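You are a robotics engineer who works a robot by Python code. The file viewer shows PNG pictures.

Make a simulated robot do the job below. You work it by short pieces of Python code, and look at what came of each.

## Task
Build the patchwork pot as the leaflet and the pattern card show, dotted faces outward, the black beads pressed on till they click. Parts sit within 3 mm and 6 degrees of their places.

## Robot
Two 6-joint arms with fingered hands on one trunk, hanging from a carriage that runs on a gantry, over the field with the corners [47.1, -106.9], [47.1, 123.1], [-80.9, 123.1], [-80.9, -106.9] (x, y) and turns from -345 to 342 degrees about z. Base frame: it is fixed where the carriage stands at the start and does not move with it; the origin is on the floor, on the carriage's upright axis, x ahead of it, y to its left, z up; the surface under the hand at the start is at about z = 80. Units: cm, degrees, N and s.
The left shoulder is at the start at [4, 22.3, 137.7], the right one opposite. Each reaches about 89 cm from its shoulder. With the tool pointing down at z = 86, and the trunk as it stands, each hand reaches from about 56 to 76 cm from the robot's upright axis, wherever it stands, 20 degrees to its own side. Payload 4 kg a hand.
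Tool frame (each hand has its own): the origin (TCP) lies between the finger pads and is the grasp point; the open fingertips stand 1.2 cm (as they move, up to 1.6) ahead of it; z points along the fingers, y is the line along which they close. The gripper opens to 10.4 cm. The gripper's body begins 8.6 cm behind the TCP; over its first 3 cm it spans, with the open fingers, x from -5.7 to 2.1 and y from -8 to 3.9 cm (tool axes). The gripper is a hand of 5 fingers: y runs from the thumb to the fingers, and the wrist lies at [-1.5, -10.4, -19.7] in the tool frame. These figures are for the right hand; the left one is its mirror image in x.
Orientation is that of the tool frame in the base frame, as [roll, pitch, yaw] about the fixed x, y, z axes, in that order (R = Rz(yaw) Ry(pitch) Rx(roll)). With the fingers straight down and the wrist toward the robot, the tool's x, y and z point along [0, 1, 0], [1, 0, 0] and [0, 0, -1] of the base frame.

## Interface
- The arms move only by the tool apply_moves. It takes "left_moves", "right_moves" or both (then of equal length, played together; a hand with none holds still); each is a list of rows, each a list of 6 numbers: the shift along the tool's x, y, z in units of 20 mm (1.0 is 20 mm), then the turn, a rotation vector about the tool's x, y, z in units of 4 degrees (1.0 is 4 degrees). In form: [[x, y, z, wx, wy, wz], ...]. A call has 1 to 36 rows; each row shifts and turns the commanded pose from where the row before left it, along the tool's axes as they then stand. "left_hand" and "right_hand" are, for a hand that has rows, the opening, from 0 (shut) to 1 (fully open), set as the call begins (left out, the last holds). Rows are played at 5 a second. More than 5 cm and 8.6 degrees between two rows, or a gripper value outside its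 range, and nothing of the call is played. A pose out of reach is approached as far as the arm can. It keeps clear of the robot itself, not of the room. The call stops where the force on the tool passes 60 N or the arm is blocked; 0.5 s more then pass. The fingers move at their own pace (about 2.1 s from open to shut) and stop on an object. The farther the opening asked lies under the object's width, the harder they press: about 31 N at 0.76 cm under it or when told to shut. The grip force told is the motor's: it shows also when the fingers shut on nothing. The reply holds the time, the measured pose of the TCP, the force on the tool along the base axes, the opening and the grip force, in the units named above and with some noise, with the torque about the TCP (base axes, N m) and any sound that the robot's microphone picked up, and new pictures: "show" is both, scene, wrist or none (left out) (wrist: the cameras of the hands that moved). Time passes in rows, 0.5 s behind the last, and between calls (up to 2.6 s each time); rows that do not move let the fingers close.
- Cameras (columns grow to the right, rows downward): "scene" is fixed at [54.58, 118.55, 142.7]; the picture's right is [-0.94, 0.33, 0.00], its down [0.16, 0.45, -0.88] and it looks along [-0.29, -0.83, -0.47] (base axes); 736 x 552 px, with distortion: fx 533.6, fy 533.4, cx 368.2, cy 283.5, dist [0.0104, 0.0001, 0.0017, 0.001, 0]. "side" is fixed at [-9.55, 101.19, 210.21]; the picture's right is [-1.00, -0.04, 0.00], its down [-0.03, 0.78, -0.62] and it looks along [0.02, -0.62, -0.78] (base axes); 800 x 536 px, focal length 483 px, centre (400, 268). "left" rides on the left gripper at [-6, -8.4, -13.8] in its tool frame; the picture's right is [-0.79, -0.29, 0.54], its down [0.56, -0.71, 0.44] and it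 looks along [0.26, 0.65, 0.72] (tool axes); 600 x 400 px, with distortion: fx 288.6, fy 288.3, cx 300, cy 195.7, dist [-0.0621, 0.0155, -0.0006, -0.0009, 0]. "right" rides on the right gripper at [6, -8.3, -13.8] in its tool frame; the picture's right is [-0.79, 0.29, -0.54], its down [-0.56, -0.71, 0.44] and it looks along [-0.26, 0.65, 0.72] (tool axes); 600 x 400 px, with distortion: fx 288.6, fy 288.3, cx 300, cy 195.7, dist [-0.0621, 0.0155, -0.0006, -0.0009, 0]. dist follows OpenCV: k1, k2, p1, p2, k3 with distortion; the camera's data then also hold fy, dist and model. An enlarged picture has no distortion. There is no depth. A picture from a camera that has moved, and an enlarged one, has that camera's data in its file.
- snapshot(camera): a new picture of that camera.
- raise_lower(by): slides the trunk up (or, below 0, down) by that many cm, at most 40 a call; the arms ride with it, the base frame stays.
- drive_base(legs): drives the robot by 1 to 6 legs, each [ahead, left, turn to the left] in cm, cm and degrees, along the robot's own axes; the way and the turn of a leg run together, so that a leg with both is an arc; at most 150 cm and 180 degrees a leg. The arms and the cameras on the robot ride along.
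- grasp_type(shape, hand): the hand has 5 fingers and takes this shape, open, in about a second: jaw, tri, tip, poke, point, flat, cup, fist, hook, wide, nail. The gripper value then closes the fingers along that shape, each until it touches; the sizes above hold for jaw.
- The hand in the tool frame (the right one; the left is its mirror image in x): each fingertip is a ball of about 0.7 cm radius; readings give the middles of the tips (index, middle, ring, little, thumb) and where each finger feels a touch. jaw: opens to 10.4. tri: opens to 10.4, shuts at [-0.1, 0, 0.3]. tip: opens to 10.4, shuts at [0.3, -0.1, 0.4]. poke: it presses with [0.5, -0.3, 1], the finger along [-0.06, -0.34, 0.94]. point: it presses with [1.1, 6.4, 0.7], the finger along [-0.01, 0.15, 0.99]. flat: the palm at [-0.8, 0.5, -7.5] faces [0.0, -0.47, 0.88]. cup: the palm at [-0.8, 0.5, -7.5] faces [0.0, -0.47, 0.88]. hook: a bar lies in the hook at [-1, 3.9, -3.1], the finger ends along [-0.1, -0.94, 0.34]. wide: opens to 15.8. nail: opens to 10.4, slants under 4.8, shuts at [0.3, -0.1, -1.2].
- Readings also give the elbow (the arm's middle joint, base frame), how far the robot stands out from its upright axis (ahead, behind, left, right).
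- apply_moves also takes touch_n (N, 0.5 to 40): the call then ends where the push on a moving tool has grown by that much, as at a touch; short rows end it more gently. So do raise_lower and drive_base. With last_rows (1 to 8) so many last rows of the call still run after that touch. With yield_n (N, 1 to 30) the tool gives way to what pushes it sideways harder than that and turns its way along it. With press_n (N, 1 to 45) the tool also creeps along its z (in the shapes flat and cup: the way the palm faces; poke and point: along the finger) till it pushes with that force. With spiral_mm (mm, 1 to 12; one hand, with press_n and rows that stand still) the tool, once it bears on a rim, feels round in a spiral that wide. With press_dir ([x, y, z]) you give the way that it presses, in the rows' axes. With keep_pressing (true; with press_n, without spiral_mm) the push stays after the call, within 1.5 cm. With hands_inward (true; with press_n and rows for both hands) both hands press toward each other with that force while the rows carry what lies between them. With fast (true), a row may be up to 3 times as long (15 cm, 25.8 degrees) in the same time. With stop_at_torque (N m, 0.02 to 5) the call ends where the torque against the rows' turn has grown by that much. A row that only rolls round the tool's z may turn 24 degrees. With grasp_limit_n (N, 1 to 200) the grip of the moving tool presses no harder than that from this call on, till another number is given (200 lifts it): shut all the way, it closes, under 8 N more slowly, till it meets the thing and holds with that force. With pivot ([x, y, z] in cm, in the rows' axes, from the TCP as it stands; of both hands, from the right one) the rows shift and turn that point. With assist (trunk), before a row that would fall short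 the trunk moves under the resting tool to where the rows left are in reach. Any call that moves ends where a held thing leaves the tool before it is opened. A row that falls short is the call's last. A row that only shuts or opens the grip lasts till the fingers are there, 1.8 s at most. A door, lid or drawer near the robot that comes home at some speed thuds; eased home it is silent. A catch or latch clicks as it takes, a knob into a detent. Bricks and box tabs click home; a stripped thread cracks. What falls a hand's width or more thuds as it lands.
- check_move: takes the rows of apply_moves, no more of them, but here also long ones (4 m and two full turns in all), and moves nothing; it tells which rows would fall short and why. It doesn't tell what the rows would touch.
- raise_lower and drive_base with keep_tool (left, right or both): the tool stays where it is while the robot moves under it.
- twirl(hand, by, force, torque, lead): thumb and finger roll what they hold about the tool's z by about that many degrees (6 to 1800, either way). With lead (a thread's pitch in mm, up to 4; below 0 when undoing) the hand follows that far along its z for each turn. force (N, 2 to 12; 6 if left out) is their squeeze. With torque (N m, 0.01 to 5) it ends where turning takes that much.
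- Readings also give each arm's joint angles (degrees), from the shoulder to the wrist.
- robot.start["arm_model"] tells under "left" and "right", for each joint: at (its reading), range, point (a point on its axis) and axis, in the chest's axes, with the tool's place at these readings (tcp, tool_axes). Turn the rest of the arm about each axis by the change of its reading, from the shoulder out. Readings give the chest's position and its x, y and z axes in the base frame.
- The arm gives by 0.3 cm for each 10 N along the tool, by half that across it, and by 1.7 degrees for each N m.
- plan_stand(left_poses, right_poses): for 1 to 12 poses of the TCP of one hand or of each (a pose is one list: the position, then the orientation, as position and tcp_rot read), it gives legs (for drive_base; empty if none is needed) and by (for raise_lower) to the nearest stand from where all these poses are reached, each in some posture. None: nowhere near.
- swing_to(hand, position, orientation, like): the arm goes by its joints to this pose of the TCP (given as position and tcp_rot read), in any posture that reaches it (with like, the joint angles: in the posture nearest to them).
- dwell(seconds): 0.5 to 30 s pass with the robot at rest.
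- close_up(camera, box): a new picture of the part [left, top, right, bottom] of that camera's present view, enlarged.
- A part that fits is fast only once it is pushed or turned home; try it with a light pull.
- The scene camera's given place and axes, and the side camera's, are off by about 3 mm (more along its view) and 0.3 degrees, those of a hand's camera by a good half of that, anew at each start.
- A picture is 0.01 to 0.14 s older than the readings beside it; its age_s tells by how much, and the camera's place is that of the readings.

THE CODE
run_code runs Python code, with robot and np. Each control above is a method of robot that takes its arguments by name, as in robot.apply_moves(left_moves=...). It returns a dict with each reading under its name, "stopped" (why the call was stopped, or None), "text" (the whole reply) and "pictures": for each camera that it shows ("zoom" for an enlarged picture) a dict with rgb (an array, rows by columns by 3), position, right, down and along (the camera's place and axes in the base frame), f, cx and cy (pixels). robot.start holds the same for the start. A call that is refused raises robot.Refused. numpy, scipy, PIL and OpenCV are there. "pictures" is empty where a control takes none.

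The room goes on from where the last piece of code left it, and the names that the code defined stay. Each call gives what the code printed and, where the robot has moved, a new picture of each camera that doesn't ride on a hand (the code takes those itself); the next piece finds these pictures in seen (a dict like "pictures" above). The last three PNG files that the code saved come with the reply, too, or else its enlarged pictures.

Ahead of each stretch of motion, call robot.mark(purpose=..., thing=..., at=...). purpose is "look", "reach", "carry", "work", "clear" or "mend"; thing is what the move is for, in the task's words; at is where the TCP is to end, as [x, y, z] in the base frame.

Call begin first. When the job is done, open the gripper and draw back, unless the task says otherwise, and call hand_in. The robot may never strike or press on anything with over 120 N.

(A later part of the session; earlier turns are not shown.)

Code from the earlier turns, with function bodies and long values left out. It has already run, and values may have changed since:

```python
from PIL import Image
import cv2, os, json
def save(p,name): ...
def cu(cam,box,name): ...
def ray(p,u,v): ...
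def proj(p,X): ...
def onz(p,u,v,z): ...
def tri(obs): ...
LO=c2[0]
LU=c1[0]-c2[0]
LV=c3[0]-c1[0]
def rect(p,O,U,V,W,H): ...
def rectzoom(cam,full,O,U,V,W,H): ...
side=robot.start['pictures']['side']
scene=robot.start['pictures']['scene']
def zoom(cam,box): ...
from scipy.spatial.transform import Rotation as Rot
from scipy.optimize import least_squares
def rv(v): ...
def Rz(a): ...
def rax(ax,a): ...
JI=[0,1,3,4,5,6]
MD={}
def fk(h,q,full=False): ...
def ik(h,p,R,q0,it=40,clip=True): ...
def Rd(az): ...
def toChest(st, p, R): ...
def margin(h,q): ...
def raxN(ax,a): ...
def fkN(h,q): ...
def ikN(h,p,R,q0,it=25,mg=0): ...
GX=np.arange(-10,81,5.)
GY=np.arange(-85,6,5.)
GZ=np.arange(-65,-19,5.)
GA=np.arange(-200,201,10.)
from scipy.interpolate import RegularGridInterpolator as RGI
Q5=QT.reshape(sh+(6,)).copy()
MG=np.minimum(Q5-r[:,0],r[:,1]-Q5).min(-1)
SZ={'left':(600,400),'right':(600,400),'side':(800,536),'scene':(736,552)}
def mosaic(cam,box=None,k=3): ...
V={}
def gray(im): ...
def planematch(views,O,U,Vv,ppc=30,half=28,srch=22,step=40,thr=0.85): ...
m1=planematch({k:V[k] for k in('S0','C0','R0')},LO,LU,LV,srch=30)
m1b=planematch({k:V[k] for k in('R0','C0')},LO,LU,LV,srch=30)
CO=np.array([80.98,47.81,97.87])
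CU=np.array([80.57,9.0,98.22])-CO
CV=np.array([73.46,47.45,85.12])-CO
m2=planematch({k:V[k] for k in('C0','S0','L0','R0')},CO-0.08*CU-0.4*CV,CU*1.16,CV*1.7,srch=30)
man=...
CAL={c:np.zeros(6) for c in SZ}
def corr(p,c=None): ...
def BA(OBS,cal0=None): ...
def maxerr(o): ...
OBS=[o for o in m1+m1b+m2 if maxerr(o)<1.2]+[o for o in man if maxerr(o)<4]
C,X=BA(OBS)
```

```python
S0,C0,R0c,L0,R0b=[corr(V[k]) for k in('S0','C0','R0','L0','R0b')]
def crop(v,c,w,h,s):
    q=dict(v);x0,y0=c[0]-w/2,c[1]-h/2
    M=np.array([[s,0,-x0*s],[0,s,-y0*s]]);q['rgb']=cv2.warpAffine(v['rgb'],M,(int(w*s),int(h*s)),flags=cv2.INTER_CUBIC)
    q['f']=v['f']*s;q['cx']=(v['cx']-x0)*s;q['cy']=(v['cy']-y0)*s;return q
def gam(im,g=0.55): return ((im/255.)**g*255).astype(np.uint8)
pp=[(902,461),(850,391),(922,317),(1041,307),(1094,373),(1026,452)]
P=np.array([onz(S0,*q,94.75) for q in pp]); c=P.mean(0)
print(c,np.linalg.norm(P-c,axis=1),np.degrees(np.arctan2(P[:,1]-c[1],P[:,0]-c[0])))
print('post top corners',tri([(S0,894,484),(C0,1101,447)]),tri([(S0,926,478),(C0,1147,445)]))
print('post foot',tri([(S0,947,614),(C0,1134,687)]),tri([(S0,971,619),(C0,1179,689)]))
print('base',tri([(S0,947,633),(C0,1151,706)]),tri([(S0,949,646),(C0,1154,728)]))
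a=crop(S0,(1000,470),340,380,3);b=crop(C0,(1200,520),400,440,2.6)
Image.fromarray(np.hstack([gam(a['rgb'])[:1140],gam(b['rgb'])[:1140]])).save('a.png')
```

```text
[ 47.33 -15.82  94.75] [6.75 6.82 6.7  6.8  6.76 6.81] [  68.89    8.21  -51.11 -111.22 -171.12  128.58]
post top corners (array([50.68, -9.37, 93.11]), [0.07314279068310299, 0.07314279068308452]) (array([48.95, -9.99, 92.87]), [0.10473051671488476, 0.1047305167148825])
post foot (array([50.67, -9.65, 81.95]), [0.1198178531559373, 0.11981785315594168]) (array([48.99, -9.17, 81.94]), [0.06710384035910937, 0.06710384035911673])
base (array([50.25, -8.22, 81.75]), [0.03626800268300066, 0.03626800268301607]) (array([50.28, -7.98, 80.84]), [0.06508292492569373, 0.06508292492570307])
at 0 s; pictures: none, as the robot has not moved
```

```python
PC=np.array([47.33,-15.82]);PA=8.7
def potpt(k,r,t,z,pc=None,pa=None):
    pc=PC if pc is None else pc; pa=PA if pa is None else pa
    return np.r_[pc,0]+Rz(pa+60*k)@np.array([r,t,z])
def gridimg(v,O,ex,ey,x0,x1,y0,y1,ppc=300,g=0.55,step=0.2):
    im=gam(rect(v,O+ex*x0+ey*y1,ex*(x1-x0),-ey*(y1-y0),int((x1-x0)*ppc),int((y1-y0)*ppc)),g).copy()
    for x in np.arange(np.ceil(x0/step)*step,x1,step):
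        for y in np.arange(np.ceil(y0/step)*step,y1,step):
            cv2.circle(im,(int((x-x0)*ppc),int((y1-y)*ppc)),1,(0,255,0),-1)
        cv2.putText(im,'%.1f'%x,(int((x-x0)*ppc)-10,12),0,0.4,(255,255,0))
    for y in np.arange(np.ceil(y0/step)*step,y1,step): cv2.putText(im,'%.1f'%y,(0,int((y1-y)*ppc)+4),0,0.4,(255,255,0))
    return im
# side between post0 (8.7deg) and post1 (68.7): frame x along side, y outward
n=Rz(PA+30)@[1,0,0];t=Rz(PA+30)@[0,-1,0]
im1=gridimg(R0b,np.r_[PC,93.0],t,n,-4.4,4.8,4.2,7.0,170)
im2=gridimg(R0b,np.r_[PC,81.9],t,n,-4.4,4.8,4.2,7.8,170)
Image.fromarray(np.vstack([im1,im2])).save('b.png')
Image.fromarray(np.hstack([gam(a['rgb'])[:1140],gam(b['rgb'])[:1140]])).save('a.png')
```

```text
at 0 s; pictures: b.png
```

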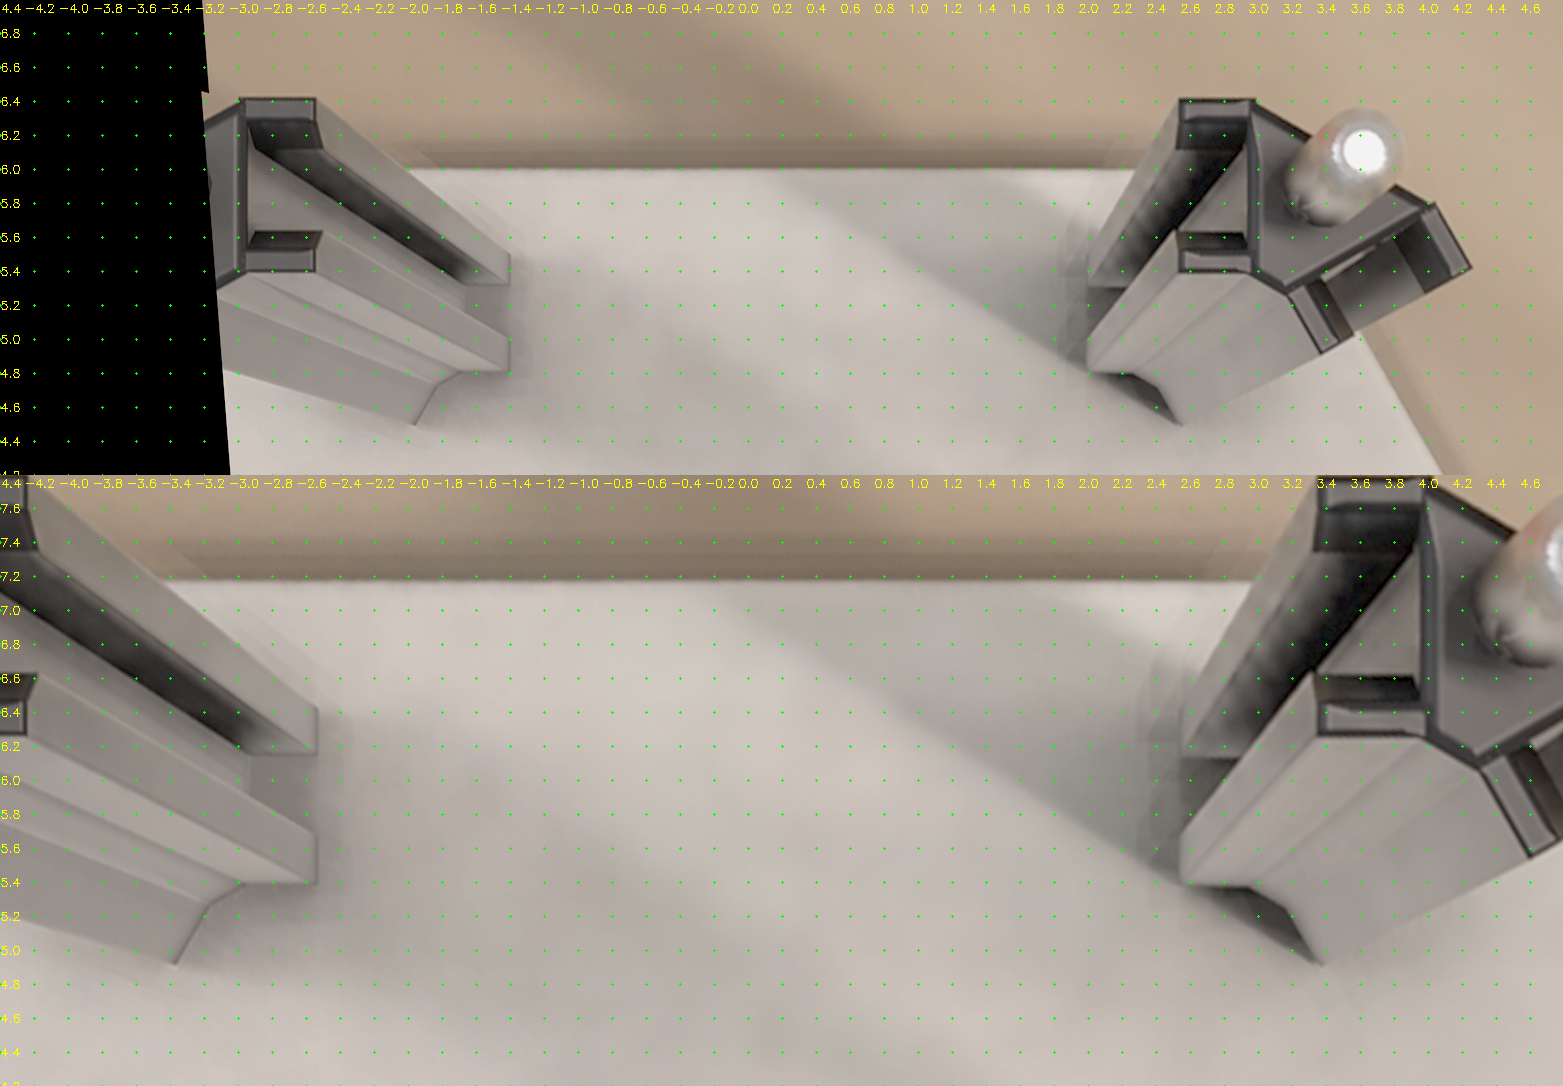

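```python
from scipy.spatial import ConvexHull
def labim(v):
    if '_lab' not in v:
        l=cv2.cvtColor(v['rgb'].astype(np.float32)/255,cv2.COLOR_RGB2Lab); v['_lab']=cv2.GaussianBlur(l,(0,0),0.8)
    return v['_lab']
def findedges(v,a,b,rad,n=None,wL=1.0,minG=1.5,inside=None):
    """a,b image pts; returns measured edge pts, strength, t"""
    L=np.linalg.norm(b-a)
    if L<4:return np.zeros((0,2)),np.zeros(0),np.zeros(0)
    n=n or int(np.clip(L/4,3,40));t=(np.arange(n)+.5)/n;d=(b-a)/L;nr=np.array([-d[1],d[0]])
    s=np.arange(-rad-1,rad+1.01,0.5)
    P=a+t[:,None,None]*(b-a)+s[None,:,None]*nr
    lab=labim(v);prof=sum(cv2.remap(lab,(P[...,0]+o*d[0]).astype(np.float32),(P[...,1]+o*d[1]).astype(np.float32),cv2.INTER_LINEAR,borderMode=cv2.BORDER_REPLICATE) for o in(-1,0,1))/3
    H,W=lab.shape[:2];okb=(P[...,0].min(1)>1)&(P[...,0].max(1)<W-2)&(P[...,1].min(1)>1)&(P[...,1].max(1)<H-2)&(prof[...,0].min(1)>0.3)
    g=np.linalg.norm((prof[:,2:]-prof[:,:-2])*[wL,1,1],axis=2);ss=s[1:-1]
    w=g*np.exp(-0.5*(ss/(rad*0.9))**2)
    pk=np.zeros_like(w,bool);pk[:,1:-1]=(g[:,1:-1]>=g[:,:-2])&(g[:,1:-1]>=g[:,2:]);w=w*pk
    i=w.argmax(1).clip(1,len(ss)-2);k=np.arange(n)
    g0,g1,g2=g[k,i-1],g[k,i],g[k,i+1];off=0.25*(g0-g2)/np.minimum(g0-2*g1+g2,-1e-6)
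    sp=ss[i]+off.clip(-.5,.5);ok=okb&(g1>minG)&(w.max(1)>0)
    pts=a+t[:,None]*(b-a)+sp[:,None]*nr
    if inside is not None: ok&=inside(v,pts,nr)
    return pts[ok],g1[ok],t[ok]
def edgefit(views,segfn,x0,sig,rads=(8,5,3,2.5),wL=1.0,inside=None,xp=None,scale=0.7,camfn=None):
    """segfn(x,view,sel)->(segs Nx2x3, sel)"""
    x=np.array(x0,float);xp=np.array(x0 if xp is None else xp,float);sig=np.array(sig,float)
    cf=(lambda x,v:v) if camfn is None else camfn
    for rad in rads:
        D=[]
        for v in views:
            S,sel=segfn(x,cf(x,v),None);q=proj(cf(x,v),S.reshape(-1,3)).reshape(-1,2,2);ids=[];pts=[]
            for j,(a,b) in enumerate(q):
                if np.abs(q[j]).max()>2e4: continue
                p_,g,t=findedges(v,a,b,rad,wL=wL,inside=inside);ids+=[j]*len(p_);pts+=list(p_)
            D.append((v,sel,np.array(ids,int),np.array(pts).reshape(-1,2)))
        def dist(x):
            r=[]
            for v,sel,ids,pts in D:
                S,_=segfn(x,cf(x,v),sel);q=proj(cf(x,v),S.reshape(-1,3)).reshape(-1,2,2)[ids];d=q[:,1]-q[:,0];d/=np.linalg.norm(d,axis=1,keepdims=True)
                e=pts-q[:,0];r.append(d[:,0]*e[:,1]-d[:,1]*e[:,0])
            return r
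        c=max(scale,rad/4)
        def res(x):
            e=np.concatenate(dist(x))/c
            return np.r_[np.sign(e)*np.sqrt(np.log1p(e*e))*0.5,(x-xp)/sig]
        s=least_squares(res,x,x_scale=sig,max_nfev=30);x=s.x
    r=dist(x);cov=np.linalg.inv(s.jac.T@s.jac)
    info=dict(n=[len(e) for e in r],inl=[int((np.abs(e)<1.2).sum()) for e in r],sd=np.sqrt(np.diag(cov)),D=D,r=r)
    return x,info
def overlay(v,S,pad=40,size=600,pts=None,g=0.8):
    q=proj(v,S.reshape(-1,3));lo=q.min(0)-pad;hi=q.max(0)+pad;w=max(hi-lo);s=size/w
    c=crop(v,(lo+hi)/2,w,w,s);im=cv2.resize(gam(c['rgb'],g),(size,size));q=proj(c,S.reshape(-1,3)).reshape(-1,2,2)
    for a,b in q:
        n=max(2,int(np.linalg.norm(b-a)/7))
        for t in np.linspace(0,1,n): cv2.circle(im,tuple(np.round((a+t*(b-a))*16).astype(int)),14,(0,255,255),-1,cv2.LINE_AA,4)
    return im
# tile: local x = to the right seen on the dotted face, y = into the face, z up; origin = middle of flat edge
SEAM=np.array([0.42,0.583,0.457,0.613,0.387,0.528,0.42])
SIDE={'Ly':0,'Ug':0,'Lp':1,'Ur':1,'Lb':2,'Uy':2,'Lr':3,'Ub':3,'Lg':4,'Uo':4,'Lv':5,'Up':5}
RACK={'Uy':(60.7,20.6),'Up':(60.7,28.1),'Ur':(60.7,35.5),'Uo':(53,20.6),'Ug':(53,28.1),'Ub':(53,35.5),'Lg':(45.25,20.6),'Lp':(45.25,28.1),'Lr':(45.25,35.5),'Ly':(37.5,20.6),'Lv':(37.5,28.1),'Lb':(37.5,35.5)}
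def tileverts(name,w,t,hl,hr):
    if name[0]=='L': P=[(-w/2,0),(w/2,0),(w/2,hr),(-w/2,hl)]
    else: P=[(-w/2,-hl),(w/2,-hr),(w/2,0),(-w/2,0)]
    return np.array([(x,y,z) for y in(-t/2,t/2) for x,z in P])
def silh(v,X):
    h=ConvexHull(proj(v,X)).vertices;return [(h[i],h[(i+1)%len(h)]) for i in range(len(h))]
def racksegs(name):
    def f(x,v,sel):
        R=Rz(-90+x[3])@rv(np.radians([x[4],x[5],0]));X=tileverts(name,*x[6:10])@R.T+x[:3]
        if sel is None: sel=[(i,j) for i,j in silh(v,X) if not(i%4<2 and j%4<2)]
        S=[]
        for i,j in sel:
            a,b=X[i],X[j]
            if i%4<2: a=a+(b-a)/np.linalg.norm(b-a)*1.6
            if j%4<2: b=b+(a-b)/np.linalg.norm(b-a)*1.6
            S.append((a,b))
        return np.array(S),sel
    return f
TP={};ims=[]
for nme,(x,y) in RACK.items():
    k=SIDE[nme];hl,hr=SEAM[k]*11.1,SEAM[k+1]*11.1
    if nme[0]=='U':hl,hr=11.1-hl,11.1-hr
    z=81.45 if nme[0]=='L' else {'Uy':87.55,'Up':88,'Ur':87.55,'Uo':88.35,'Ug':87.95,'Ub':88.35}[nme]
    x0=[x,y,z,0,0,0,5.65,0.35,hl,hr]
    vs=[S0,C0]+([L0] if x>40 else [])
    xx,inf=edgefit(vs,racksegs(nme),x0,[.3,.3,.3 if nme[0]=='U' else 0.005,2,1,0.5,.2,.1]+([.3,.3] if nme[0]=='L' else [.01,.01]),rads=(8,6,4,3,2),wL=0.5)
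    TP[nme]=xx;print(nme,xx,inf['inl'],inf['n'])
    ims.append(overlay(S0,racksegs(nme)(xx,S0,None)[0],size=260,pad=10))
Image.fromarray(np.vstack([np.hstack(ims[:6]),np.hstack(ims[6:])])).save('a.png')
```

```text
Uy [60.88 20.63 87.65  0.02 -0.12  0.2   5.76  0.39  6.03  4.3 ] [49, 49, 68] [50, 52, 68]
Up [60.88 28.11 88.06  0.07 -0.1  -0.29  5.77  0.39  5.24  6.44] [55, 68, 74] [55, 70, 74]
Ur [60.87 35.58 87.65 -0.07  0.   -0.29  5.71  0.38  4.63  6.03] [54, 80, 61] [54, 81, 68]
Uo [53.1  20.65 88.51  0.28 -1.4   0.71  5.76  0.37  6.8   5.24] [51, 78, 71] [54, 79, 71]
Ug [53.09 28.15 88.06  0.05 -1.55  0.11  5.73  0.41  6.44  4.63] [44, 113, 69] [52, 113, 69]
Ub [53.09 35.57 88.52  0.01 -0.44 -0.4   5.73  0.38  4.3   6.8 ] [55, 65, 67] [55, 81, 67]
Lg [45.33 20.63 81.45  0.06  0.14 -0.2   5.74  0.39  4.54  6.06] [50, 64, 61] [52, 66, 61]
Lp [45.33 28.1  81.45  0.15 -0.03 -0.17  5.76  0.38  6.72  5.27] [51, 64, 58] [51, 65, 58]
Lr [45.31 35.56 81.45  0.15 -0.3  -0.14  5.74  0.39  7.07  4.46] [50, 66, 65] [50, 67, 65]
Ly [37.57 20.61 81.45 -0.23  0.14 -0.04  5.67  0.4   4.89  6.69] [54, 73] [54, 84]
Lv [37.57 28.07 81.45 -0.24 -0.04  0.02  5.71  0.37  6.08  4.87] [47, 66] [47, 66]
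Lb [37.53 35.57 81.45 -0.04 -0.25 -0.01  5.73  0.4   5.3   7.06] [59, 99] [59, 99]
at 0 s; pictures: a.png
```

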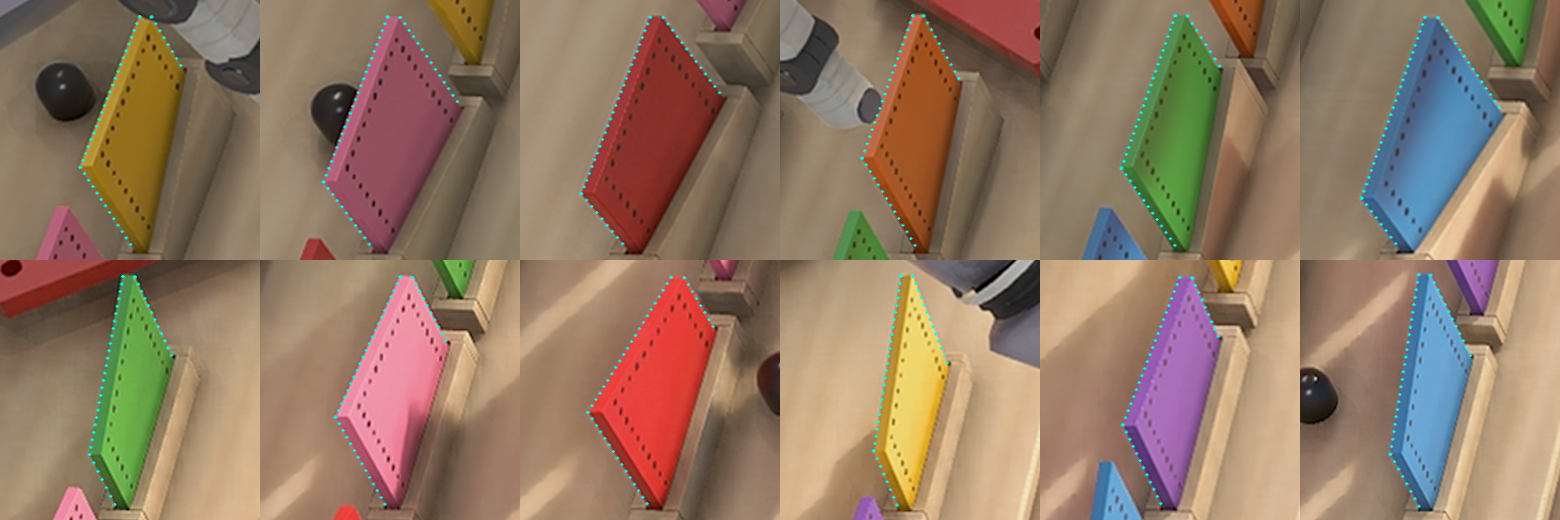

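```python
def s2p(x,y): return (y*np.cos(np.pi/6)+x*.5, y*.5-x*np.cos(np.pi/6))
PG=dict(H=11.1,pinH=1.75,pinR=0.24,pinD=6.8,base=7.18,lipx=2.54,lo=6.42,li=5.40)
placed=[]  # tiles in the pot
def hullplanes(X):
    return ConvexHull(X).equations
def blocked(cam,P,planes,eps=0.04):
    d=cam-P;out=np.zeros(len(P),bool)
    for E in planes:
        a=P@E[:,:3].T+E[:,3]+eps;b=d@E[:,:3].T
        with np.errstate(divide='ignore',invalid='ignore'): t=-a/b
        t0=np.where(b<0,t,0).max(1).clip(0,None);t1=np.where(b>0,t,1).min(1)
        out|=(t0<t1)
    return out
def potparts(x,g):
    R=Rz(x[3])@rv(np.radians([x[4],x[5],0]));o=np.array(x[:3])
    cs=[s2p(2.97,g['lo']),s2p(g['lipx'],g['lo']),s2p(g['lipx'],g['li'])];cs=cs+[(r,-t) for r,t in cs[::-1]]
    post=np.array([(r,t,z) for z in(0,g['H']) for r,t in cs])
    posts=[post@(R@Rz(60*k)).T+o for k in range(6)]
    b=g['base']/np.cos(np.pi/6);base=np.array([R@Rz(60*k)@[b,0,0]+o for k in range(6)])
    pins=np.array([[R@Rz(60*k)@[g['pinD'],0,z]+o for z in(g['H'],g['H']+g['pinH']-g['pinR'])] for k in range(6)])
    return posts,base,pins,R
def sideframe(x,k):
    """frame of pattern side k: columns right, inward, up; origin mid bottom"""
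    R=Rz(x[3])@rv(np.radians([x[4],x[5],0]))@Rz(150+60*k)
    n=R[:,0];return np.array(x[:3])+5.905*n,np.c_[R[:,1],-n,R[:,2]]
HS=np.array([4.87,6.70,5.28,7.06,4.50,6.07,4.87]) # seam heights
TW,TT=5.73,0.39
def tdims(name):
    k=SIDE[name];return (HS[k],HS[k+1]) if name[0]=='L' else (11.1-HS[k],11.1-HS[k+1])
def placedverts(x,name):
    o,R=sideframe(x,SIDE[name]);return (tileverts(name,TW,TT,*tdims(name))+[0,0,0 if name[0]=='L' else 11.1])@R.T+o
EXTRA=[]
def potsegs(x,v,sel,g=None,nsub=6):
    g=g or PG
    posts,base,pins,R=potparts(x,g);cam=np.array(v['position'])
    A=np.vstack(posts+[base]);ne=len(A);pv=[]
    for a,b in pins:
        u=np.cross(b-a,cam-b);u*=g['pinR']/np.linalg.norm(u);w=np.cross(cam-b,u);w*=g['pinR']/np.linalg.norm(w)
        if w@(b-a)<0:w=-w
        a2=a+(b-a)*0.35
        pv+=[a2+u,b+u,a2-u,b-u,b+w*.97+u*.35,b+w*.97-u*.35]
    A=np.vstack([A,pv])
    if sel is None:
        E=[]
        for k in range(6):
            for i,j in silh(v,posts[k]):
                if abs(i-j)==6: E.append((12*k+i,12*k+j,nsub))
                elif {i,j} in({6,7},{10,11},{6,11}): E.append((12*k+i,12*k+j,1))
            E.append((72+k,72+(k+1)%6,nsub))
            E+=[(ne+6*k,ne+6*k+1,1),(ne+6*k+2,ne+6*k+3,1)]
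        sel=np.array([(i,j,(m+.08)/n,(m+.92)/n) for i,j,n in E for m in range(n)])
        i,j=sel[:,0].astype(int),sel[:,1].astype(int)
        pl=[hullplanes(p_) for p_ in posts]+[hullplanes(placedverts(x,n)) for n in placed]+list(EXTRA)
        ok=np.ones(len(sel),bool)
        for t in(sel[:,2],sel[:,3],(sel[:,2]+sel[:,3])/2):
            P=A[i]+(A[j]-A[i])*t[:,None];ok&=~blocked(cam,P,pl)
            # not in front of another dark post
            far=P+(P-cam)/np.linalg.norm(P-cam,axis=1,keepdims=True)*25
            bk=np.zeros(len(P),bool)
            for k in range(6):
                m_=(i//12!=k)&(i<72); bk[m_]|=blocked(cam,far[m_],[pl[k]],-0.05)
            ok&=~bk&((P-cam)@v['along']>2)
        sel=sel[ok]
    i,j=sel[:,0].astype(int),sel[:,1].astype(int)
    return np.stack([A[i]+(A[j]-A[i])*sel[:,2:3],A[i]+(A[j]-A[i])*sel[:,3:4]],1),sel
keys=list(PG)
def potsegs_g(x,v,sel): return potsegs(x[:6],v,sel,dict(zip(keys,x[6:])))
x0=[47.33,-15.82,81.9,8.7,0,0]+[PG[k] for k in keys]
xx,inf=edgefit([S0,C0,R0b],potsegs_g,x0,[.2,.2,.2,1,.3,.3]+[.2,.2,.05,.1,.1,.05,.05,.05],rads=(5,4,3,2))
print(xx[:6],dict(zip(keys,xx[6:].round(3))),inf['n'],inf['inl'],inf['sd'])
Image.fromarray(np.hstack([overlay(v,potsegs_g(xx,v,None)[0],size=700,pad=10) for v in(S0,C0)])).save('a.png')
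```

```text
[ 47.34 -15.8   81.86   8.63  -0.03   0.02] {'H': np.float64(11.189), 'pinH': np.float64(1.75), 'pinR': np.float64(0.248), 'pinD': np.float64(6.78), 'base': np.float64(7.152), 'lipx': np.float64(2.537), 'lo': np.float64(6.388), 'li': np.float64(5.375)} [445, 619, 383] [443, 609, 364] [0.   0.   0.01 0.01 0.02 0.02 0.02 0.2  0.   0.01 0.   0.   0.   0.01]
at 0 s; pictures: a.png
```

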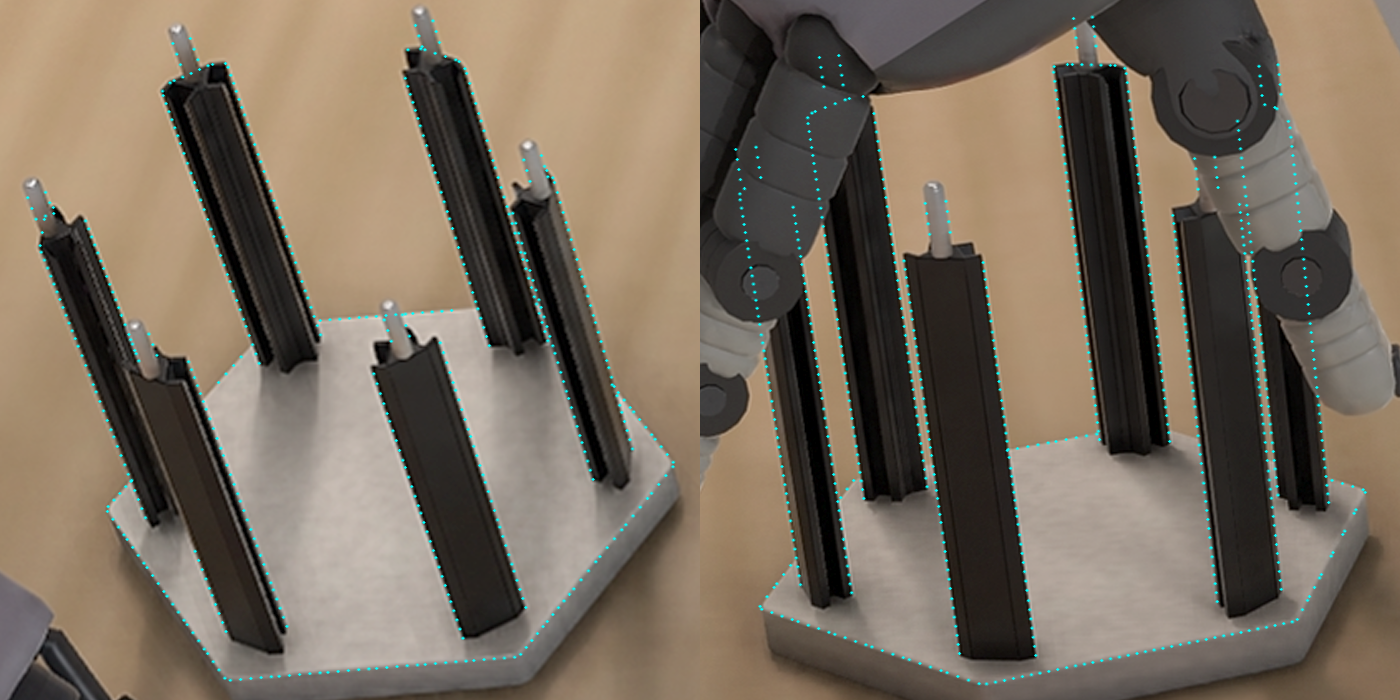

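```python
POT=xx[:6].copy();POT[4:]=0;PG.update(dict(zip(keys,xx[6:])));PH=PG['H'];APO=5.88
def sideframe(x,k):
    R=Rz(x[3])@rv(np.radians([x[4],x[5],0]))@Rz(150+60*k)
    n=R[:,0];return np.array(x[:3])+APO*n,np.c_[R[:,1],-n,R[:,2]]
sd=corr(dict(side,cam='side'));scn=corr(dict(scene,cam='scene'))
print('carton top',tri([(sd,179,78),(scn,81,121)]))
ST=dict(robot.start);LOG=[]
def upd(r):
    global ST
    ST={**ST,**{k:v for k,v in r.items() if k!='pictures'}};LOG.append({k:v for k,v in r.items() if k not in('pictures','text')});return r
def pose(h): return np.array(ST[h+'_position'],float),Rot.from_euler('xyz',ST[h+'_tcp_rot'],degrees=True).as_matrix()
def azof(R): return np.degrees(np.arctan2(R[1,1],R[0,1]))
def stand():
    c=ST['chest position'];a=ST['chest axes'][0];return np.array([c[0],c[1],ST['robot x, y, heading'][2],c[2]])
def joints(h): return np.array(ST[h+'_joint angles'])[JI]
def rep(h,r=None):
    p,R=pose(h);tl=np.degrees(Rot.from_matrix(Rd(azof(R)).T@R).as_rotvec())
    print(h,'t',ST['time_s'],'p',p,'az %.1f'%azof(R),'tilt',tl[:2],'F',ST[h+'_force'],'T',ST[h+'_wrist_torque'],'w',ST[h+'_grip_width'],'gf',ST[h+'_gripper_force'],'stand',stand(),'stopped:',ST['stopped'])
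    ex={k:v for k,v in (r or {}).items() if k not in robot.start and k!='pictures'}
    if ex:print('   ',ex)
def mkrows(h,wps,v=3.5,w=7.0,smooth=1.5,start=None,ease=True):
    """wps: list of (p,R) or (p,R,vmax); v cm/row, w deg/row"""
    p0,R0_=pose(h) if start is None else start
    P=[p0];Rs=[R0_];T=[0]
    for wp in wps:
        p,R=np.array(wp[0],float),wp[1];vv=wp[2] if len(wp)>2 else v
        ang=np.degrees(np.linalg.norm(Rot.from_matrix(Rs[-1].T@R).as_rotvec()))
        T.append(T[-1]+max(np.linalg.norm(p-P[-1])/vv,ang/w,1e-3));P.append(p);Rs.append(R)
    T=np.array(T);P=np.array(P)
    Q=Rot.from_matrix(np.array(Rs)).as_quat()
    from scipy.spatial.transform import Slerp
    sl=Slerp(T,Rot.from_quat(Q))
    hw=smooth if ease else 0
    n=max(1,int(np.ceil(T[-1]+2*hw*0.75)));ts=np.linspace(-hw*0.75,T[-1]+hw*0.75,n+1)
    ks=np.linspace(-hw*0.75,hw*0.75,9)
    out=[(p0,R0_)]
    for t in ts[1:]:
        tt=np.clip(t+ks,0,T[-1]);out.append((np.array([np.interp(tt,T,P[:,i]).mean() for i in range(3)]),sl(tt).mean().as_matrix()))
    out[-1]=(P[-1],Rs[-1]);rows=[]
    for (pa,Ra),(pb,Rb) in zip(out[:-1],out[1:]):
        rows.append(list(np.r_[Ra.T@(pb-pa)/2,np.degrees(Rot.from_matrix(Ra.T@Rb).as_rotvec())/4].astype(float)))
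    return [[float(x) for x in r] for r in rows],out
def ikpath(h,poses,st=None,q=None):
    st=stand() if st is None else st;q=joints(h) if q is None else q;mg=99;worst=0
    for p,R in poses:
        q,e=ik(h,*toChest(st,p,R),q);mg=min(mg,margin(h,q));worst=max(worst,e)
    return q,mg,worst
def move(h,wps,hand=None,v=3.5,w=7.0,smooth=1.5,ease=True,check=True,still=0,quiet=False,**kw):
    rows,ps=mkrows(h,wps,v,w,smooth,ease=ease);rows+=[[0.]*6]*still
    assert len(rows)<=36,len(rows)
    if check:
        c=robot.check_move(**{h+'_moves':rows})
        if not okcheck(c): print('CHECK:',c['text']);raise RuntimeError('short')
    a={h+'_moves':rows}
    if hand is not None:a[h+'_hand']=float(hand)
    r=upd(robot.apply_moves(**a,**kw))
    if not quiet:rep(h,r)
    return r
def wrap(a): return (a+180)%360-180
def drive(st,quiet=False,**kw):
    s=stand();th=wrap(st[2]-s[2]);d=Rz(-s[2])[:2,:2]@(np.array(st[:2])-s[:2]);a=np.radians(th)
    if abs(a)>1e-4:
        Vm=np.array([[np.sin(a),-(1-np.cos(a))],[1-np.cos(a),np.sin(a)]])/a;d=np.linalg.solve(Vm,d)
    r=upd(robot.drive_base(legs=[[float(d[0]),float(d[1]),float(th)]],**kw))
    if not quiet:print('drive ->',stand(),'aim',np.array(st),ST['robot x, y, heading'],ST['stopped'],ST['time_s'])
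    return r
MGI=RGI((GA,GX,GY,GZ),np.minimum(MG,25),bounds_error=False,fill_value=-10)
def standgrid(h,p,az,zs,zc):
    """candidate stands (x,y,heading) with margins"""
    xr,yr,th=np.meshgrid(np.arange(30,63,2.5),np.arange(20,61,2.5),np.arange(-120,121,5.),indexing='ij');xr,yr,th=xr.ravel(),yr.ravel(),th.ravel()
    s=1 if h=='left' else -1;ra=wrap(az-th)
    m=np.min([MGI(np.c_[-s*ra,xr,-yr,np.full(len(xr),z-zc)]) for z in zs],0)
    c,sn=np.cos(np.radians(th)),np.sin(np.radians(th))
    X=p[0]-(c*xr-sn*s*yr);Y=p[1]-(sn*xr+c*s*yr)
    o='right' if h=='left' else 'left';ip=toChest(stand(),*pose(o))[0]
    ix=X+c*ip[0]-sn*ip[1]
    k=(m>4)&(X<25)&(ix<66)&(np.abs(Y)<100)
    return np.c_[X,Y,th,xr,s*yr,ra,m][k]
def planpair(h,p1,az1,p2,az2,zc,zs1=(86,94,102),zs2=(89,96,103),prev=None,top=1):
    A=standgrid(h,p1,az1,zs1,zc);B=standgrid(h,p2,az2,zs2,zc)
    pen=lambda M:2.5*np.maximum(0,18-M[:,6])+0.3*np.maximum(0,np.abs(M[:,5])-60)
    ca=pen(A)+(0 if prev is None else 0.6*(np.linalg.norm(A[:,:2]-prev[:2],axis=1)+0.5*np.abs(A[:,2]-prev[2])))
    ia=np.argsort(ca)[:2500];A=A[ia];ca=ca[ia];ib=np.argsort(pen(B))[:4000];B=B[ib]
    C=ca[:,None]+1.5*pen(B)[None]+np.linalg.norm(A[:,None,:2]-B[None,:,:2],axis=2)+0.5*np.abs(A[:,None,2]-B[None,:,2])+0.15*np.abs(A[:,None,5]-B[None,:,5])
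    i,j=np.unravel_index(C.argmin(),C.shape);return A[i],B[j],C[i,j]
for nme in ['Ly','Ug','Lp','Ur','Lb','Uy','Lr','Ub','Lg','Uo','Lv','Up']:
    o,R=sideframe(POT,SIDE[nme]);az=azof(R)
    for h in('left','right'):
        try:
            a,b,c=planpair(h,TP[nme][:2],0,o,az,143);print(nme,h[0],'%.0f'%az,a.round(0),b.round(0),round(c))
        except Exception as e:print(nme,h,'none')
print(robot.check_move(left_moves=[[0,0,1,0,0,0]]))
```

```text
carton top (array([ 83.72, -70.22, 108.28]), [0.12058717583687727, 0.12058717583688233])
Ly l -21 [-16. -26. -10.  45.  55.  10.  25.] [-16. -26. -10.  55.  22. -11.  18.] 4
Ly r -21 [ -2.  53. -10.  45. -25.  10.  21.] [ -2.  53. -10.  55. -58. -11.  25.] 4
Ug l -21 [-19.  20. -50.  40.  60.  50.  25.] [-19.  20. -55.  62.  30.  34.  19.] 5
Ug r -21 [-13.  42.  10.  62. -25. -10.  18.] [-13.  42.   5.  50. -60. -26.  25.] 6
Lp l 39 [-17. -22. -10.  52.  60.  10.  18.] [-20. -31. -20.  55.  32.  59.  18.] 22
Lp r 39 [-24.  23.  30.  62. -30. -30.  20.] [-22.  21.  20.  48. -60.  19.  25.] 15
Ur l 39 [ -1. -14. -10.  52.  60.  10.  18.] [-14. -38. -15.  50.  32.  54.  18.] 36
Ur r 39 [ -7.  34.  25.  62. -28. -25.  18.] [ -7.  33.  10.  40. -60.  29.  22.] 17
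Lb l 99 [  1. -32.  10.  48.  60. -10.  18.] [ -5. -66.  10.  60.  35.  89.  18.] 63
Lb r 99 [-21.  -0.  60.  60. -32. -60.  19.] [-19.  -4.  45.  35. -60.  54.  24.] 29
Uy l 99 [  6. -34.   0.  55.  55.   0.  22.] [ -5. -66.  10.  60.  35.  89.  18.] 65
Uy r 99 [ -8.  15.  30.  62. -30. -30.  20.] [ -8.  15.  30.  30. -60.  69.  20.] 19
Lr l 159 [ -3.  48. -60.  35.  35.  60.  18.] [  11.   35. -115.   30.   60.  -86.   21.] 81
Lr r 159 [-10.  -5.  65.  60. -32. -65.  18.] [-12. -21.  65.  30. -58.  94.  19.] 56
Ub l 159 [  5.  48. -60.  35.  35.  60.  18.] [  16.   38. -120.   30.   60.  -81.   24.] 76
Ub r 159 [ -5.  -0.  60.  60. -32. -60.  19.] [-10. -16.  60.  30. -55.  99.  19.] 58
Lg l -141 [ -2.  33. -60.  35.  35.  60.  18.] [ -2.  33. -85.  50.  50. -56.  25.] 30
Lg r -141 [  0. -34.  90.  55. -45. -90.  18.] [ 25. -54. 110.  30. -40. 109.  18.] 102
Uo l -141 [  3.  32. -60.  35.  38.  60.  18.] [  3.  33. -80.  52.  40. -61.  23.] 29
Uo r -141 [ 13. -38.  95.  55. -45. -95.  16.] [ 25. -54. 110.  30. -40. 109.  18.] 95
Lv l -81 [-16.  -3. -20.  40.  48.  20.  23.] [-16.  -3. -25.  60.  20. -56.  23.] 14
Lv r -81 [  0.  60. -10.  42. -25.  10.  17.] [  3.  59. -10.  55. -60. -71.  24.] 22
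Up l -81 [-14.   8. -35.  50.  60.  35.  25.] [-14.   8. -35.  60.  20. -46.  24.] 13
Up r -81 [  8.  58.  -5.  55. -25.   5.  21.] [  8.  57. -15.  55. -55. -66.  25.] 19
{'stopped': None, 'text': 'every row is in reach\nleft fingertips at the last pose, as now bent (base frame): [[56.7, 32.2, 104.1], [56.8, 34.3, 104.0], [56.8, 36.4, 104.4], [56.4, 38.8, 106.2], [45.0, 33.3, 104.2]]', 'every row is in reach': '', 'left fingertips at the last pose, as now bent (base frame)': [[56.7, 32.2, 104.1], [56.8, 34.3, 104.0], [56.8, 36.4, 104.4], [56.4, 38.8, 106.2], [45.0, 33.3, 104.2]], 'pictures': {}}
at 0 s; pictures: scene, side
```

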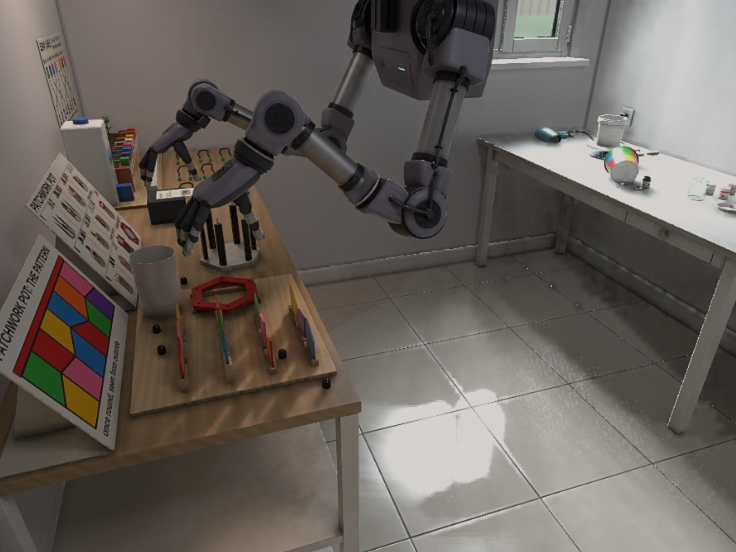

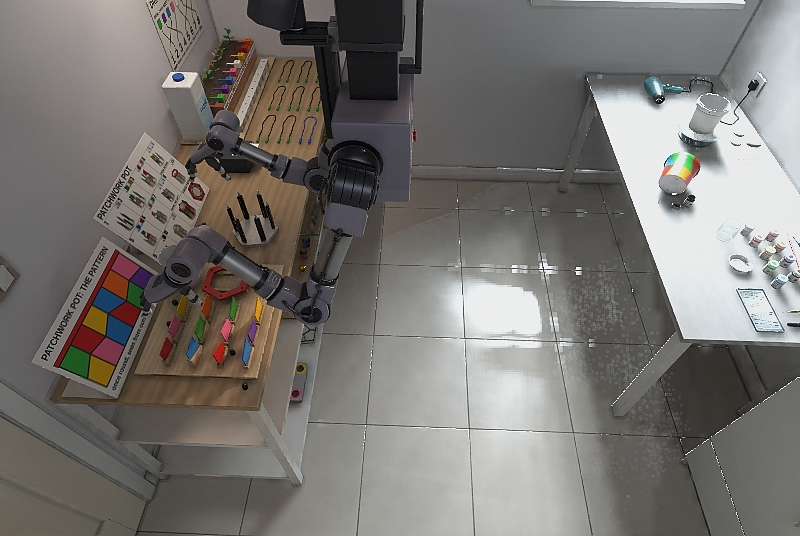

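```python
def okcheck(c): return c['text'].startswith('every row is in reach')
def stmargins(h,STs,poses):
    s=1 if h=='left' else -1;c,sn=np.cos(np.radians(STs[:,2])),np.sin(np.radians(STs[:,2]));m=np.full(len(STs),99.)
    for p,az in poses:
        dx,dy=p[0]-STs[:,0],p[1]-STs[:,1];xr=c*dx+sn*dy;yr=-sn*dx+c*dy
        m=np.minimum(m,MGI(np.c_[-s*wrap(az-STs[:,2]),xr,-s*yr,p[2]-STs[:,3]]))
    return m
def refine(h,STs,poses,n=400):
    m=stmargins(h,STs,poses);i=np.argsort(-m)[:n];S=STs[i];s=1 if h=='left' else -1
    c,sn=np.cos(np.radians(S[:,2])),np.sin(np.radians(S[:,2]));M=np.full(len(S),99.)
    for p,az in poses:
        dx,dy=p[0]-S[:,0],p[1]-S[:,1];P=np.c_[c*dx+sn*dy,-s*(-sn*dx+c*dy),p[2]-S[:,3]];a=-s*wrap(az-S[:,2])
        ii=[np.clip(np.round((v-G[0])/(G[1]-G[0])).astype(int),0,len(G)-1) for v,G in zip((a,*P.T),(GA,GX,GY,GZ))]
        q,e=ikN('right',P,np.array([Rd(t) for t in a]),Q5[tuple(ii)],30)
        lo=q-MD['right']['rng'][:,0];lo[:,2]=(lo[:,2]-10)*0.6;mg=np.minimum(lo,MD['right']['rng'][:,1]-q).min(1);mg=np.minimum(mg,np.abs(q[:,4])-10);mg[e>0.05]=-10;M=np.minimum(M,mg)
    j=np.argsort(-M);return S[j],M[j]
g=np.meshgrid(np.arange(-32,26,2.),np.arange(-70,71,2.),np.arange(-120,121,5.),[140,143,146],indexing='ij');STS=np.stack([a.ravel() for a in g],1)
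pairs=[('Ly','Ug'),('Lp','Ur'),('Lb','Uy'),('Lr','Ub'),('Lg','Uo'),('Lv','Up')]
def tposes(n):
    o,R=sideframe(POT,SIDE[n]);return [((*TP[n][:2],86),0),((*TP[n][:2],94),0),((*o[:2],90),azof(R)),((*o[:2],102),azof(R))]
for a,b in pairs:
    for h in('left','right'):
        out=[]
        for ps in (tposes(a)+tposes(b),tposes(a),tposes(b)):
            S,M=refine(h,STS,ps);out.append('%s %.0f'%(S[0],M[0]))
        print(a,b,h,*out)
```

```text
Ly Ug left [-22.  20. -60. 143.] 27 [-18. -34. -10. 140.] 30 [-26.  16. -55. 140.] 28
Ly Ug right [ -8.  54.   5. 140.] 27 [-14.  46.  10. 140.] 32 [ -8.  54.   5. 140.] 27
Lp Ur left [-16.   2. -45. 146.] 8 [-28. -14. -35. 140.] 21 [-22.   6. -50. 140.] 14
Lp Ur right [-10.  40.  15. 140.] 15 [-26.  22.  30. 140.] 21 [-10.  40.  15. 140.] 15
Lb Uy left [  0. -32. -15. 146.] 0 [ -8. -28. -15. 146.] 4 [ 18. -46. -15. 146.] 6
Lb Uy right [-16.  12.  40. 143.] 1 [-22.   2.  45. 140.] 7 [ -8.  18.  30. 143.] 23
Lr Ub left [  24.   48. -120.  146.] -10 [  24.   48. -120.  143.] -10 [  24.   44. -110.  143.] -10
Lr Ub right [ -6.   4.  50. 146.] 5 [-12.   0.  50. 140.] 9 [ -8.   8.  45. 140.] 11
Lg Uo left [  8.  42. -95. 146.] 24 [  8.  42. -95. 146.] 24 [ 12.  42. -90. 146.] 26
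Lg Uo right [ -8.  18.  50. 146.] 20 [ -8.  18.  50. 146.] 20 [  8. -22.  80. 146.] 20
Lv Up left [-14.  16. -45. 146.] 27 [-16.   4. -35. 146.] 27 [-10.  24. -60. 146.] 33
Lv Up right [ -4.  50.  15. 146.] 26 [-12.  42.  25. 146.] 27 [ 20.  68. -10. 140.] 32
at 0 s; pictures: none, as the robot has not moved
```

```python
g=np.meshgrid(np.arange(-32,26,2.),np.arange(-70,71,2.),np.arange(-120,121,5.),[137.76],indexing='ij');STS0=np.stack([a.ravel() for a in g],1)
for names in (['Ly','Ug'],['Lp','Ur'],['Ly','Ug','Lp','Ur'],['Ly','Ug','Lp'],['Lb'],['Uy'],['Lr'],['Ub']):
    S,M=refine('right',STS0,sum([tposes(n) for n in names],[]));print(names,S[:2].tolist(),M[:2])
def dense(ps,n=8):
    out=[]
    for (a,aa),(b,ab) in zip(ps[:-1],ps[1:]):
        for t in np.linspace(0,1,n): out.append((np.array(a)*(1-t)+np.array(b)*t,Rd(aa*(1-t)+ab*t)))
    return out
def cyc(h,n,st,verbose=True):
    o,R=sideframe(POT,SIDE[n]);az=azof(R);x,y=TP[n][:2]
    ps=[((x,y,102),0),((x,y,86),0),((x,y,102),0),((*o[:2],102),az),((*o[:2],89),az)]
    q=ik(h,*toChest(st,ps[0][0],Rd(0)),MD[h]['at'],100)[0];Q=[];E=[]
    for p,R in dense(ps,12):
        q,e=ik(h,*toChest(st,p,R),q);Q.append(q);E.append(e)
    Q=np.array(Q)
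    if verbose:print(n,st,'err %.2f'%max(E),'min',Q.min(0).round(0),'max',Q.max(0).round(0),'at pot',Q[-13].round(0),Q[-1].round(0))
    return Q,max(E)
for n in ('Ly','Ug'):cyc('right',n,[-10,50,10,137.76])
```

```text
['Ly', 'Ug'] [[-14.0, 50.0, 10.0, 137.76], [-18.0, 46.0, 15.0, 137.76]] [27.96 27.49]
['Lp', 'Ur'] [[-10.0, 40.0, 15.0, 137.76], [-12.0, 38.0, 15.0, 137.76]] [14.48 12.16]
['Ly', 'Ug', 'Lp', 'Ur'] [[-8.0, 42.0, 5.0, 137.76], [-10.0, 40.0, 5.0, 137.76]] [5.17 3.49]
['Ly', 'Ug', 'Lp'] [[-18.0, 34.0, 15.0, 137.76], [-20.0, 28.0, 20.0, 137.76]] [12.08 11.96]
['Lb'] [[-22.0, 2.0, 45.0, 137.76], [-22.0, 0.0, 45.0, 137.76]] [6.74 6.17]
['Uy'] [[-12.0, 16.0, 30.0, 137.76], [-8.0, 22.0, 25.0, 137.76]] [22.63 21.66]
['Lr'] [[-14.0, -4.0, 55.0, 137.76], [-12.0, 2.0, 50.0, 137.76]] [9.85 8.89]
['Ub'] [[-10.0, 10.0, 45.0, 137.76], [-10.0, 8.0, 45.0, 137.76]] [9.25 9.12]
Ly [-10, 50, 10, 137.76] err 9.91 min [-45.  18.  70.   7. -84.  18.] max [ -7.  97. 131.  61. -18.  78.] at pot [-18.  76.  90.  61. -42.  35.] [ -7.  56.  70.  45. -37.  23.]
Ug [-10, 50, 10, 137.76] err 24.56 min [-66.   5.  58. -85. -85.   9.] max [ 23. 117. 106.  61.   0. 172.] at pot [-24.  79.  91.  61. -37.  40.] [-66. 117.  58. -80.  -5. 172.]
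at 0 s; pictures: none, as the robot has not moved
```

```python
def cyc(h,n,st,verbose=1,zt=102):
    o,R=sideframe(POT,SIDE[n]);az=azof(R);x,y=TP[n][:2]
    ps=[((x,y,86),0),((x,y,96),0),((*o[:2],zt),az),((*o[:2],89),az)]
    q=seed(h,st,ps[0][0],0);Q=[];E=[]
    for p,R in dense(ps,12):
        q,e=ik(h,*toChest(st,p,R),q);Q.append(q);E.append(e)
        if verbose>1:print(toChest(st,p,R)[0].round(0),q.round(0),round(e,2))
    Q=np.array(Q)
    if verbose:print(n,st,'err %.2f'%max(E),'min',Q.min(0).round(0),'max',Q.max(0).round(0),'at pot',Q[-13].round(0),Q[-1].round(0))
    return Q,max(E)
def seed(h,st,p,az):
    q=MD[h]['at'].copy();p0,R0_=fk(h,q);p1,R1=toChest(st,p,Rd(az));a1=azof(R1)
    for t in np.linspace(0,1,12):q,e=ik(h,p0*(1-t)+p1*t,Rd(a1*t),q,10)
    return q
Q,e=cyc('right','Ly',[-14,50,10,137.76],2)
Q,e=cyc('right','Ug',[-14,50,10,137.76],1)
```

```text
[ 46. -38. -52.] [ -5.  17. 101.   8. -59.  15.] 0.0
[ 46. -38. -51.] [ -6.  17. 103.   8. -61.  16.] 0.0
[ 46. -38. -50.] [ -6.  18. 105.   8. -63.  16.] 0.0
[ 46. -38. -49.] [ -5.  18. 106.   9. -64.  17.] 0.0
[ 46. -38. -48.] [ -5.  19. 108.   9. -66.  17.] 0.0
[ 46. -38. -47.] [ -5.  20. 109.   9. -67.  17.] 0.0
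[ 46. -38. -46.] [ -5.  20. 110.  10. -69.  18.] 0.0
[ 46. -38. -45.] [ -5.  21. 112.  10. -70.  18.] 0.0
[ 46. -38. -44.] [ -5.  21. 113.  11. -72.  19.] 0.0
[ 46. -38. -44.] [ -4.  22. 114.  11. -73.  19.] 0.0
[ 46. -38. -43.] [ -4.  23. 116.  12. -75.  20.] 0.0
[ 46. -38. -42.] [ -4.  23. 117.  12. -76.  20.] 0.0
[ 46. -38. -42.] [ -4.  23. 117.  12. -76.  20.] 0.0
[ 46. -41. -41.] [ -5.  31. 116.  17. -73.  26.] 0.0
[ 45. -44. -41.] [ -7.  38. 115.  21. -70.  31.] 0.0
[ 45. -47. -40.] [ -9.  46. 113.  25. -66.  35.] 0.0
[ 45. -50. -40.] [-12.  53. 111.  28. -61.  40.] 0.0
[ 45. -54. -39.] [-14.  59. 108.  32. -57.  44.] 0.0
[ 45. -57. -38.] [-17.  65. 105.  35. -52.  47.] 0.0
[ 45. -60. -38.] [-19.  70. 101.  39. -47.  49.] 0.0
[ 44. -63. -37.] [-20.  74.  97.  43. -43.  49.] 0.01
[ 44. -66. -37.] [-19.  75.  93.  47. -42.  46.] 0.0
[ 44. -69. -36.] [-15.  74.  87.  51. -43.  39.] 0.0
[ 44. -72. -36.] [ -8.  72.  81.  54. -46.  32.] 0.0
[ 44. -72. -36.] [ -8.  72.  81.  54. -46.  32.] 0.0
[ 44. -72. -37.] [ -6.  69.  80.  52. -46.  30.] 0.0
[ 44. -72. -38.] [ -5.  66.  78.  51. -47.  28.] 0.0
[ 44. -72. -39.] [ -3.  64.  77.  49. -47.  26.] 0.0
[ 44. -72. -40.] [ -2.  62.  75.  48. -47.  25.] 0.0
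[ 44. -72. -42.] [ -0.  60.  73.  47. -46.  23.] 0.0
[ 44. -72. -43.] [  1.  58.  71.  46. -46.  21.] 0.0
[ 44. -72. -44.] [  2.  56.  69.  45. -45.  20.] 0.0
[ 44. -72. -45.] [  4.  54.  67.  45. -45.  18.] 0.0
[ 44. -72. -46.] [  5.  53.  65.  44. -44.  16.] 0.0
[ 44. -72. -48.] [  6.  51.  62.  44. -43.  14.] 0.0
[ 44. -72. -49.] [  8.  50.  60.  43. -42.  12.] 0.0
Ly [-14, 50, 10, 137.76] err 0.01 min [-20.  17.  60.   8. -76.  12.] max [  8.  75. 117.  54. -42.  49.] at pot [ -8.  72.  81.  54. -46.  32.] [  8.  50.  60.  43. -42.  12.]
Ug [-14, 50, 10, 137.76] err 0.01 min [ -8.   5.  60.  -1. -74.   9.] max [ 26.  72.  93.  54. -42.  33.] at pot [ -8.  72.  81.  54. -46.  32.] [  8.  50.  60.  43. -42.  12.]
at 0 s; pictures: none, as the robot has not moved
```

```python
for n in ('Ly','Ug'):cyc('right',n,[-14,46,10,137.76])
robot.mark(purpose='reach',thing='lower yellow tile',at=[37.6,20.6,86.3])
r=upd(robot.grasp_type(shape='tri',hand='right'));print(ST['right_fingertips'])
r=drive([-14,46,10]);rep('right',r);print(r['text'])
V['R1']=mosaic('right',[0,0,420,400],3);save(V['R1'],'a.png')
```

```text
Ly [-14, 46, 10, 137.76] err 0.01 min [-17.   9.  69.   1. -80.  13.] max [  3.  73. 117.  48. -44.  49.] at pot [-13.  73.  89.  48. -46.  43.] [  3.  48.  69.  36. -44.  22.]
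Ug [-14, 46, 10, 137.76] err 0.00 min [-13.   0.  64.  -7. -76.  10.] max [ 27.  73.  96.  48. -44.  43.] at pot [-13.  73.  89.  48. -46.  43.] [  3.  48.  69.  36. -44.  22.]
[[1.03, 5.8, 0.28], [-1.02, 5.89, 0.35], [-2.64, -0.75, -4.95], [-4.27, -1.03, -5.56], [0.0, -5.89, 0.23]]
drive -> [-13.92  46.18   9.9  137.69] aim [-14  46  10] [-13.93, 46.33, 9.9] None 4.1
right t 4.1 p [ 47.49  36.5  101.69] az 9.8 tilt [-0.  -0.1] F [1.1, 0.4, 0.2] T [0.01, -0.01, 0.03] w 10.39 gf 0.1 stand [-13.92  46.18   9.9  137.69] stopped: None
time_s: 4.1
left_position: [30.61, 87.8, 106.39]
left_tcp_rot: [180.0, 0.0, 99.7]
left_force: [0.7, 0.1, -0.4]
left_wrist_torque: [0.02, 0.0, 0.01]
left_grip_width: 10.36
left_gripper_force: 0.0
left_shape: jaw
left_fingertips: [[-1.13, 5.78, 0.19], [1.08, 5.95, 0.39], [3.12, 5.9, -0.02], [5.44, 5.42, -1.79], [0.03, -5.95, 0.15]]
left_joint angles: [15.0, 16.8, 0.0, 119.5, 15.7, -96.3, 8.3]
left_elbow: [-4.31, 80.63, 106.8]
right_position: [47.49, 36.5, 101.69]
right_tcp_rot: [180.0, 0.1, 99.8]
right_force: [1.1, 0.4, 0.2]
right_wrist_torque: [0.01, -0.01, 0.03]
right_grip_width: 10.39
right_gripper_force: 0.1
right_shape: tri
right_fingertips: [[1.03, 5.8, 0.28], [-1.02, 5.89, 0.35], [-2.58, -0.69, -5.44], [-4.2, -1.01, -6.13], [-0.1, -6.02, 0.18]]
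right_joint angles: [24.1, -11.8, 0.0, 96.8, -11.5, -83.8, -1.4]
right_elbow: [9.05, 34.74, 108.22]
trunk travel left (down, up): [-55.0, 25.0]
robot x, y, heading: [-13.93, 46.33, 9.9]
stands out: [66.5, 9.4, 39.6, 28.9]
chest position: [-13.92, 46.18, 137.69]
chest axes: [[0.9854, 0.1704, 0.0], [-0.1704, 0.9854, 0.0002], [0.0001, -0.0001, 1.0]]
at 4 s; pictures: scene, side, a.png
```

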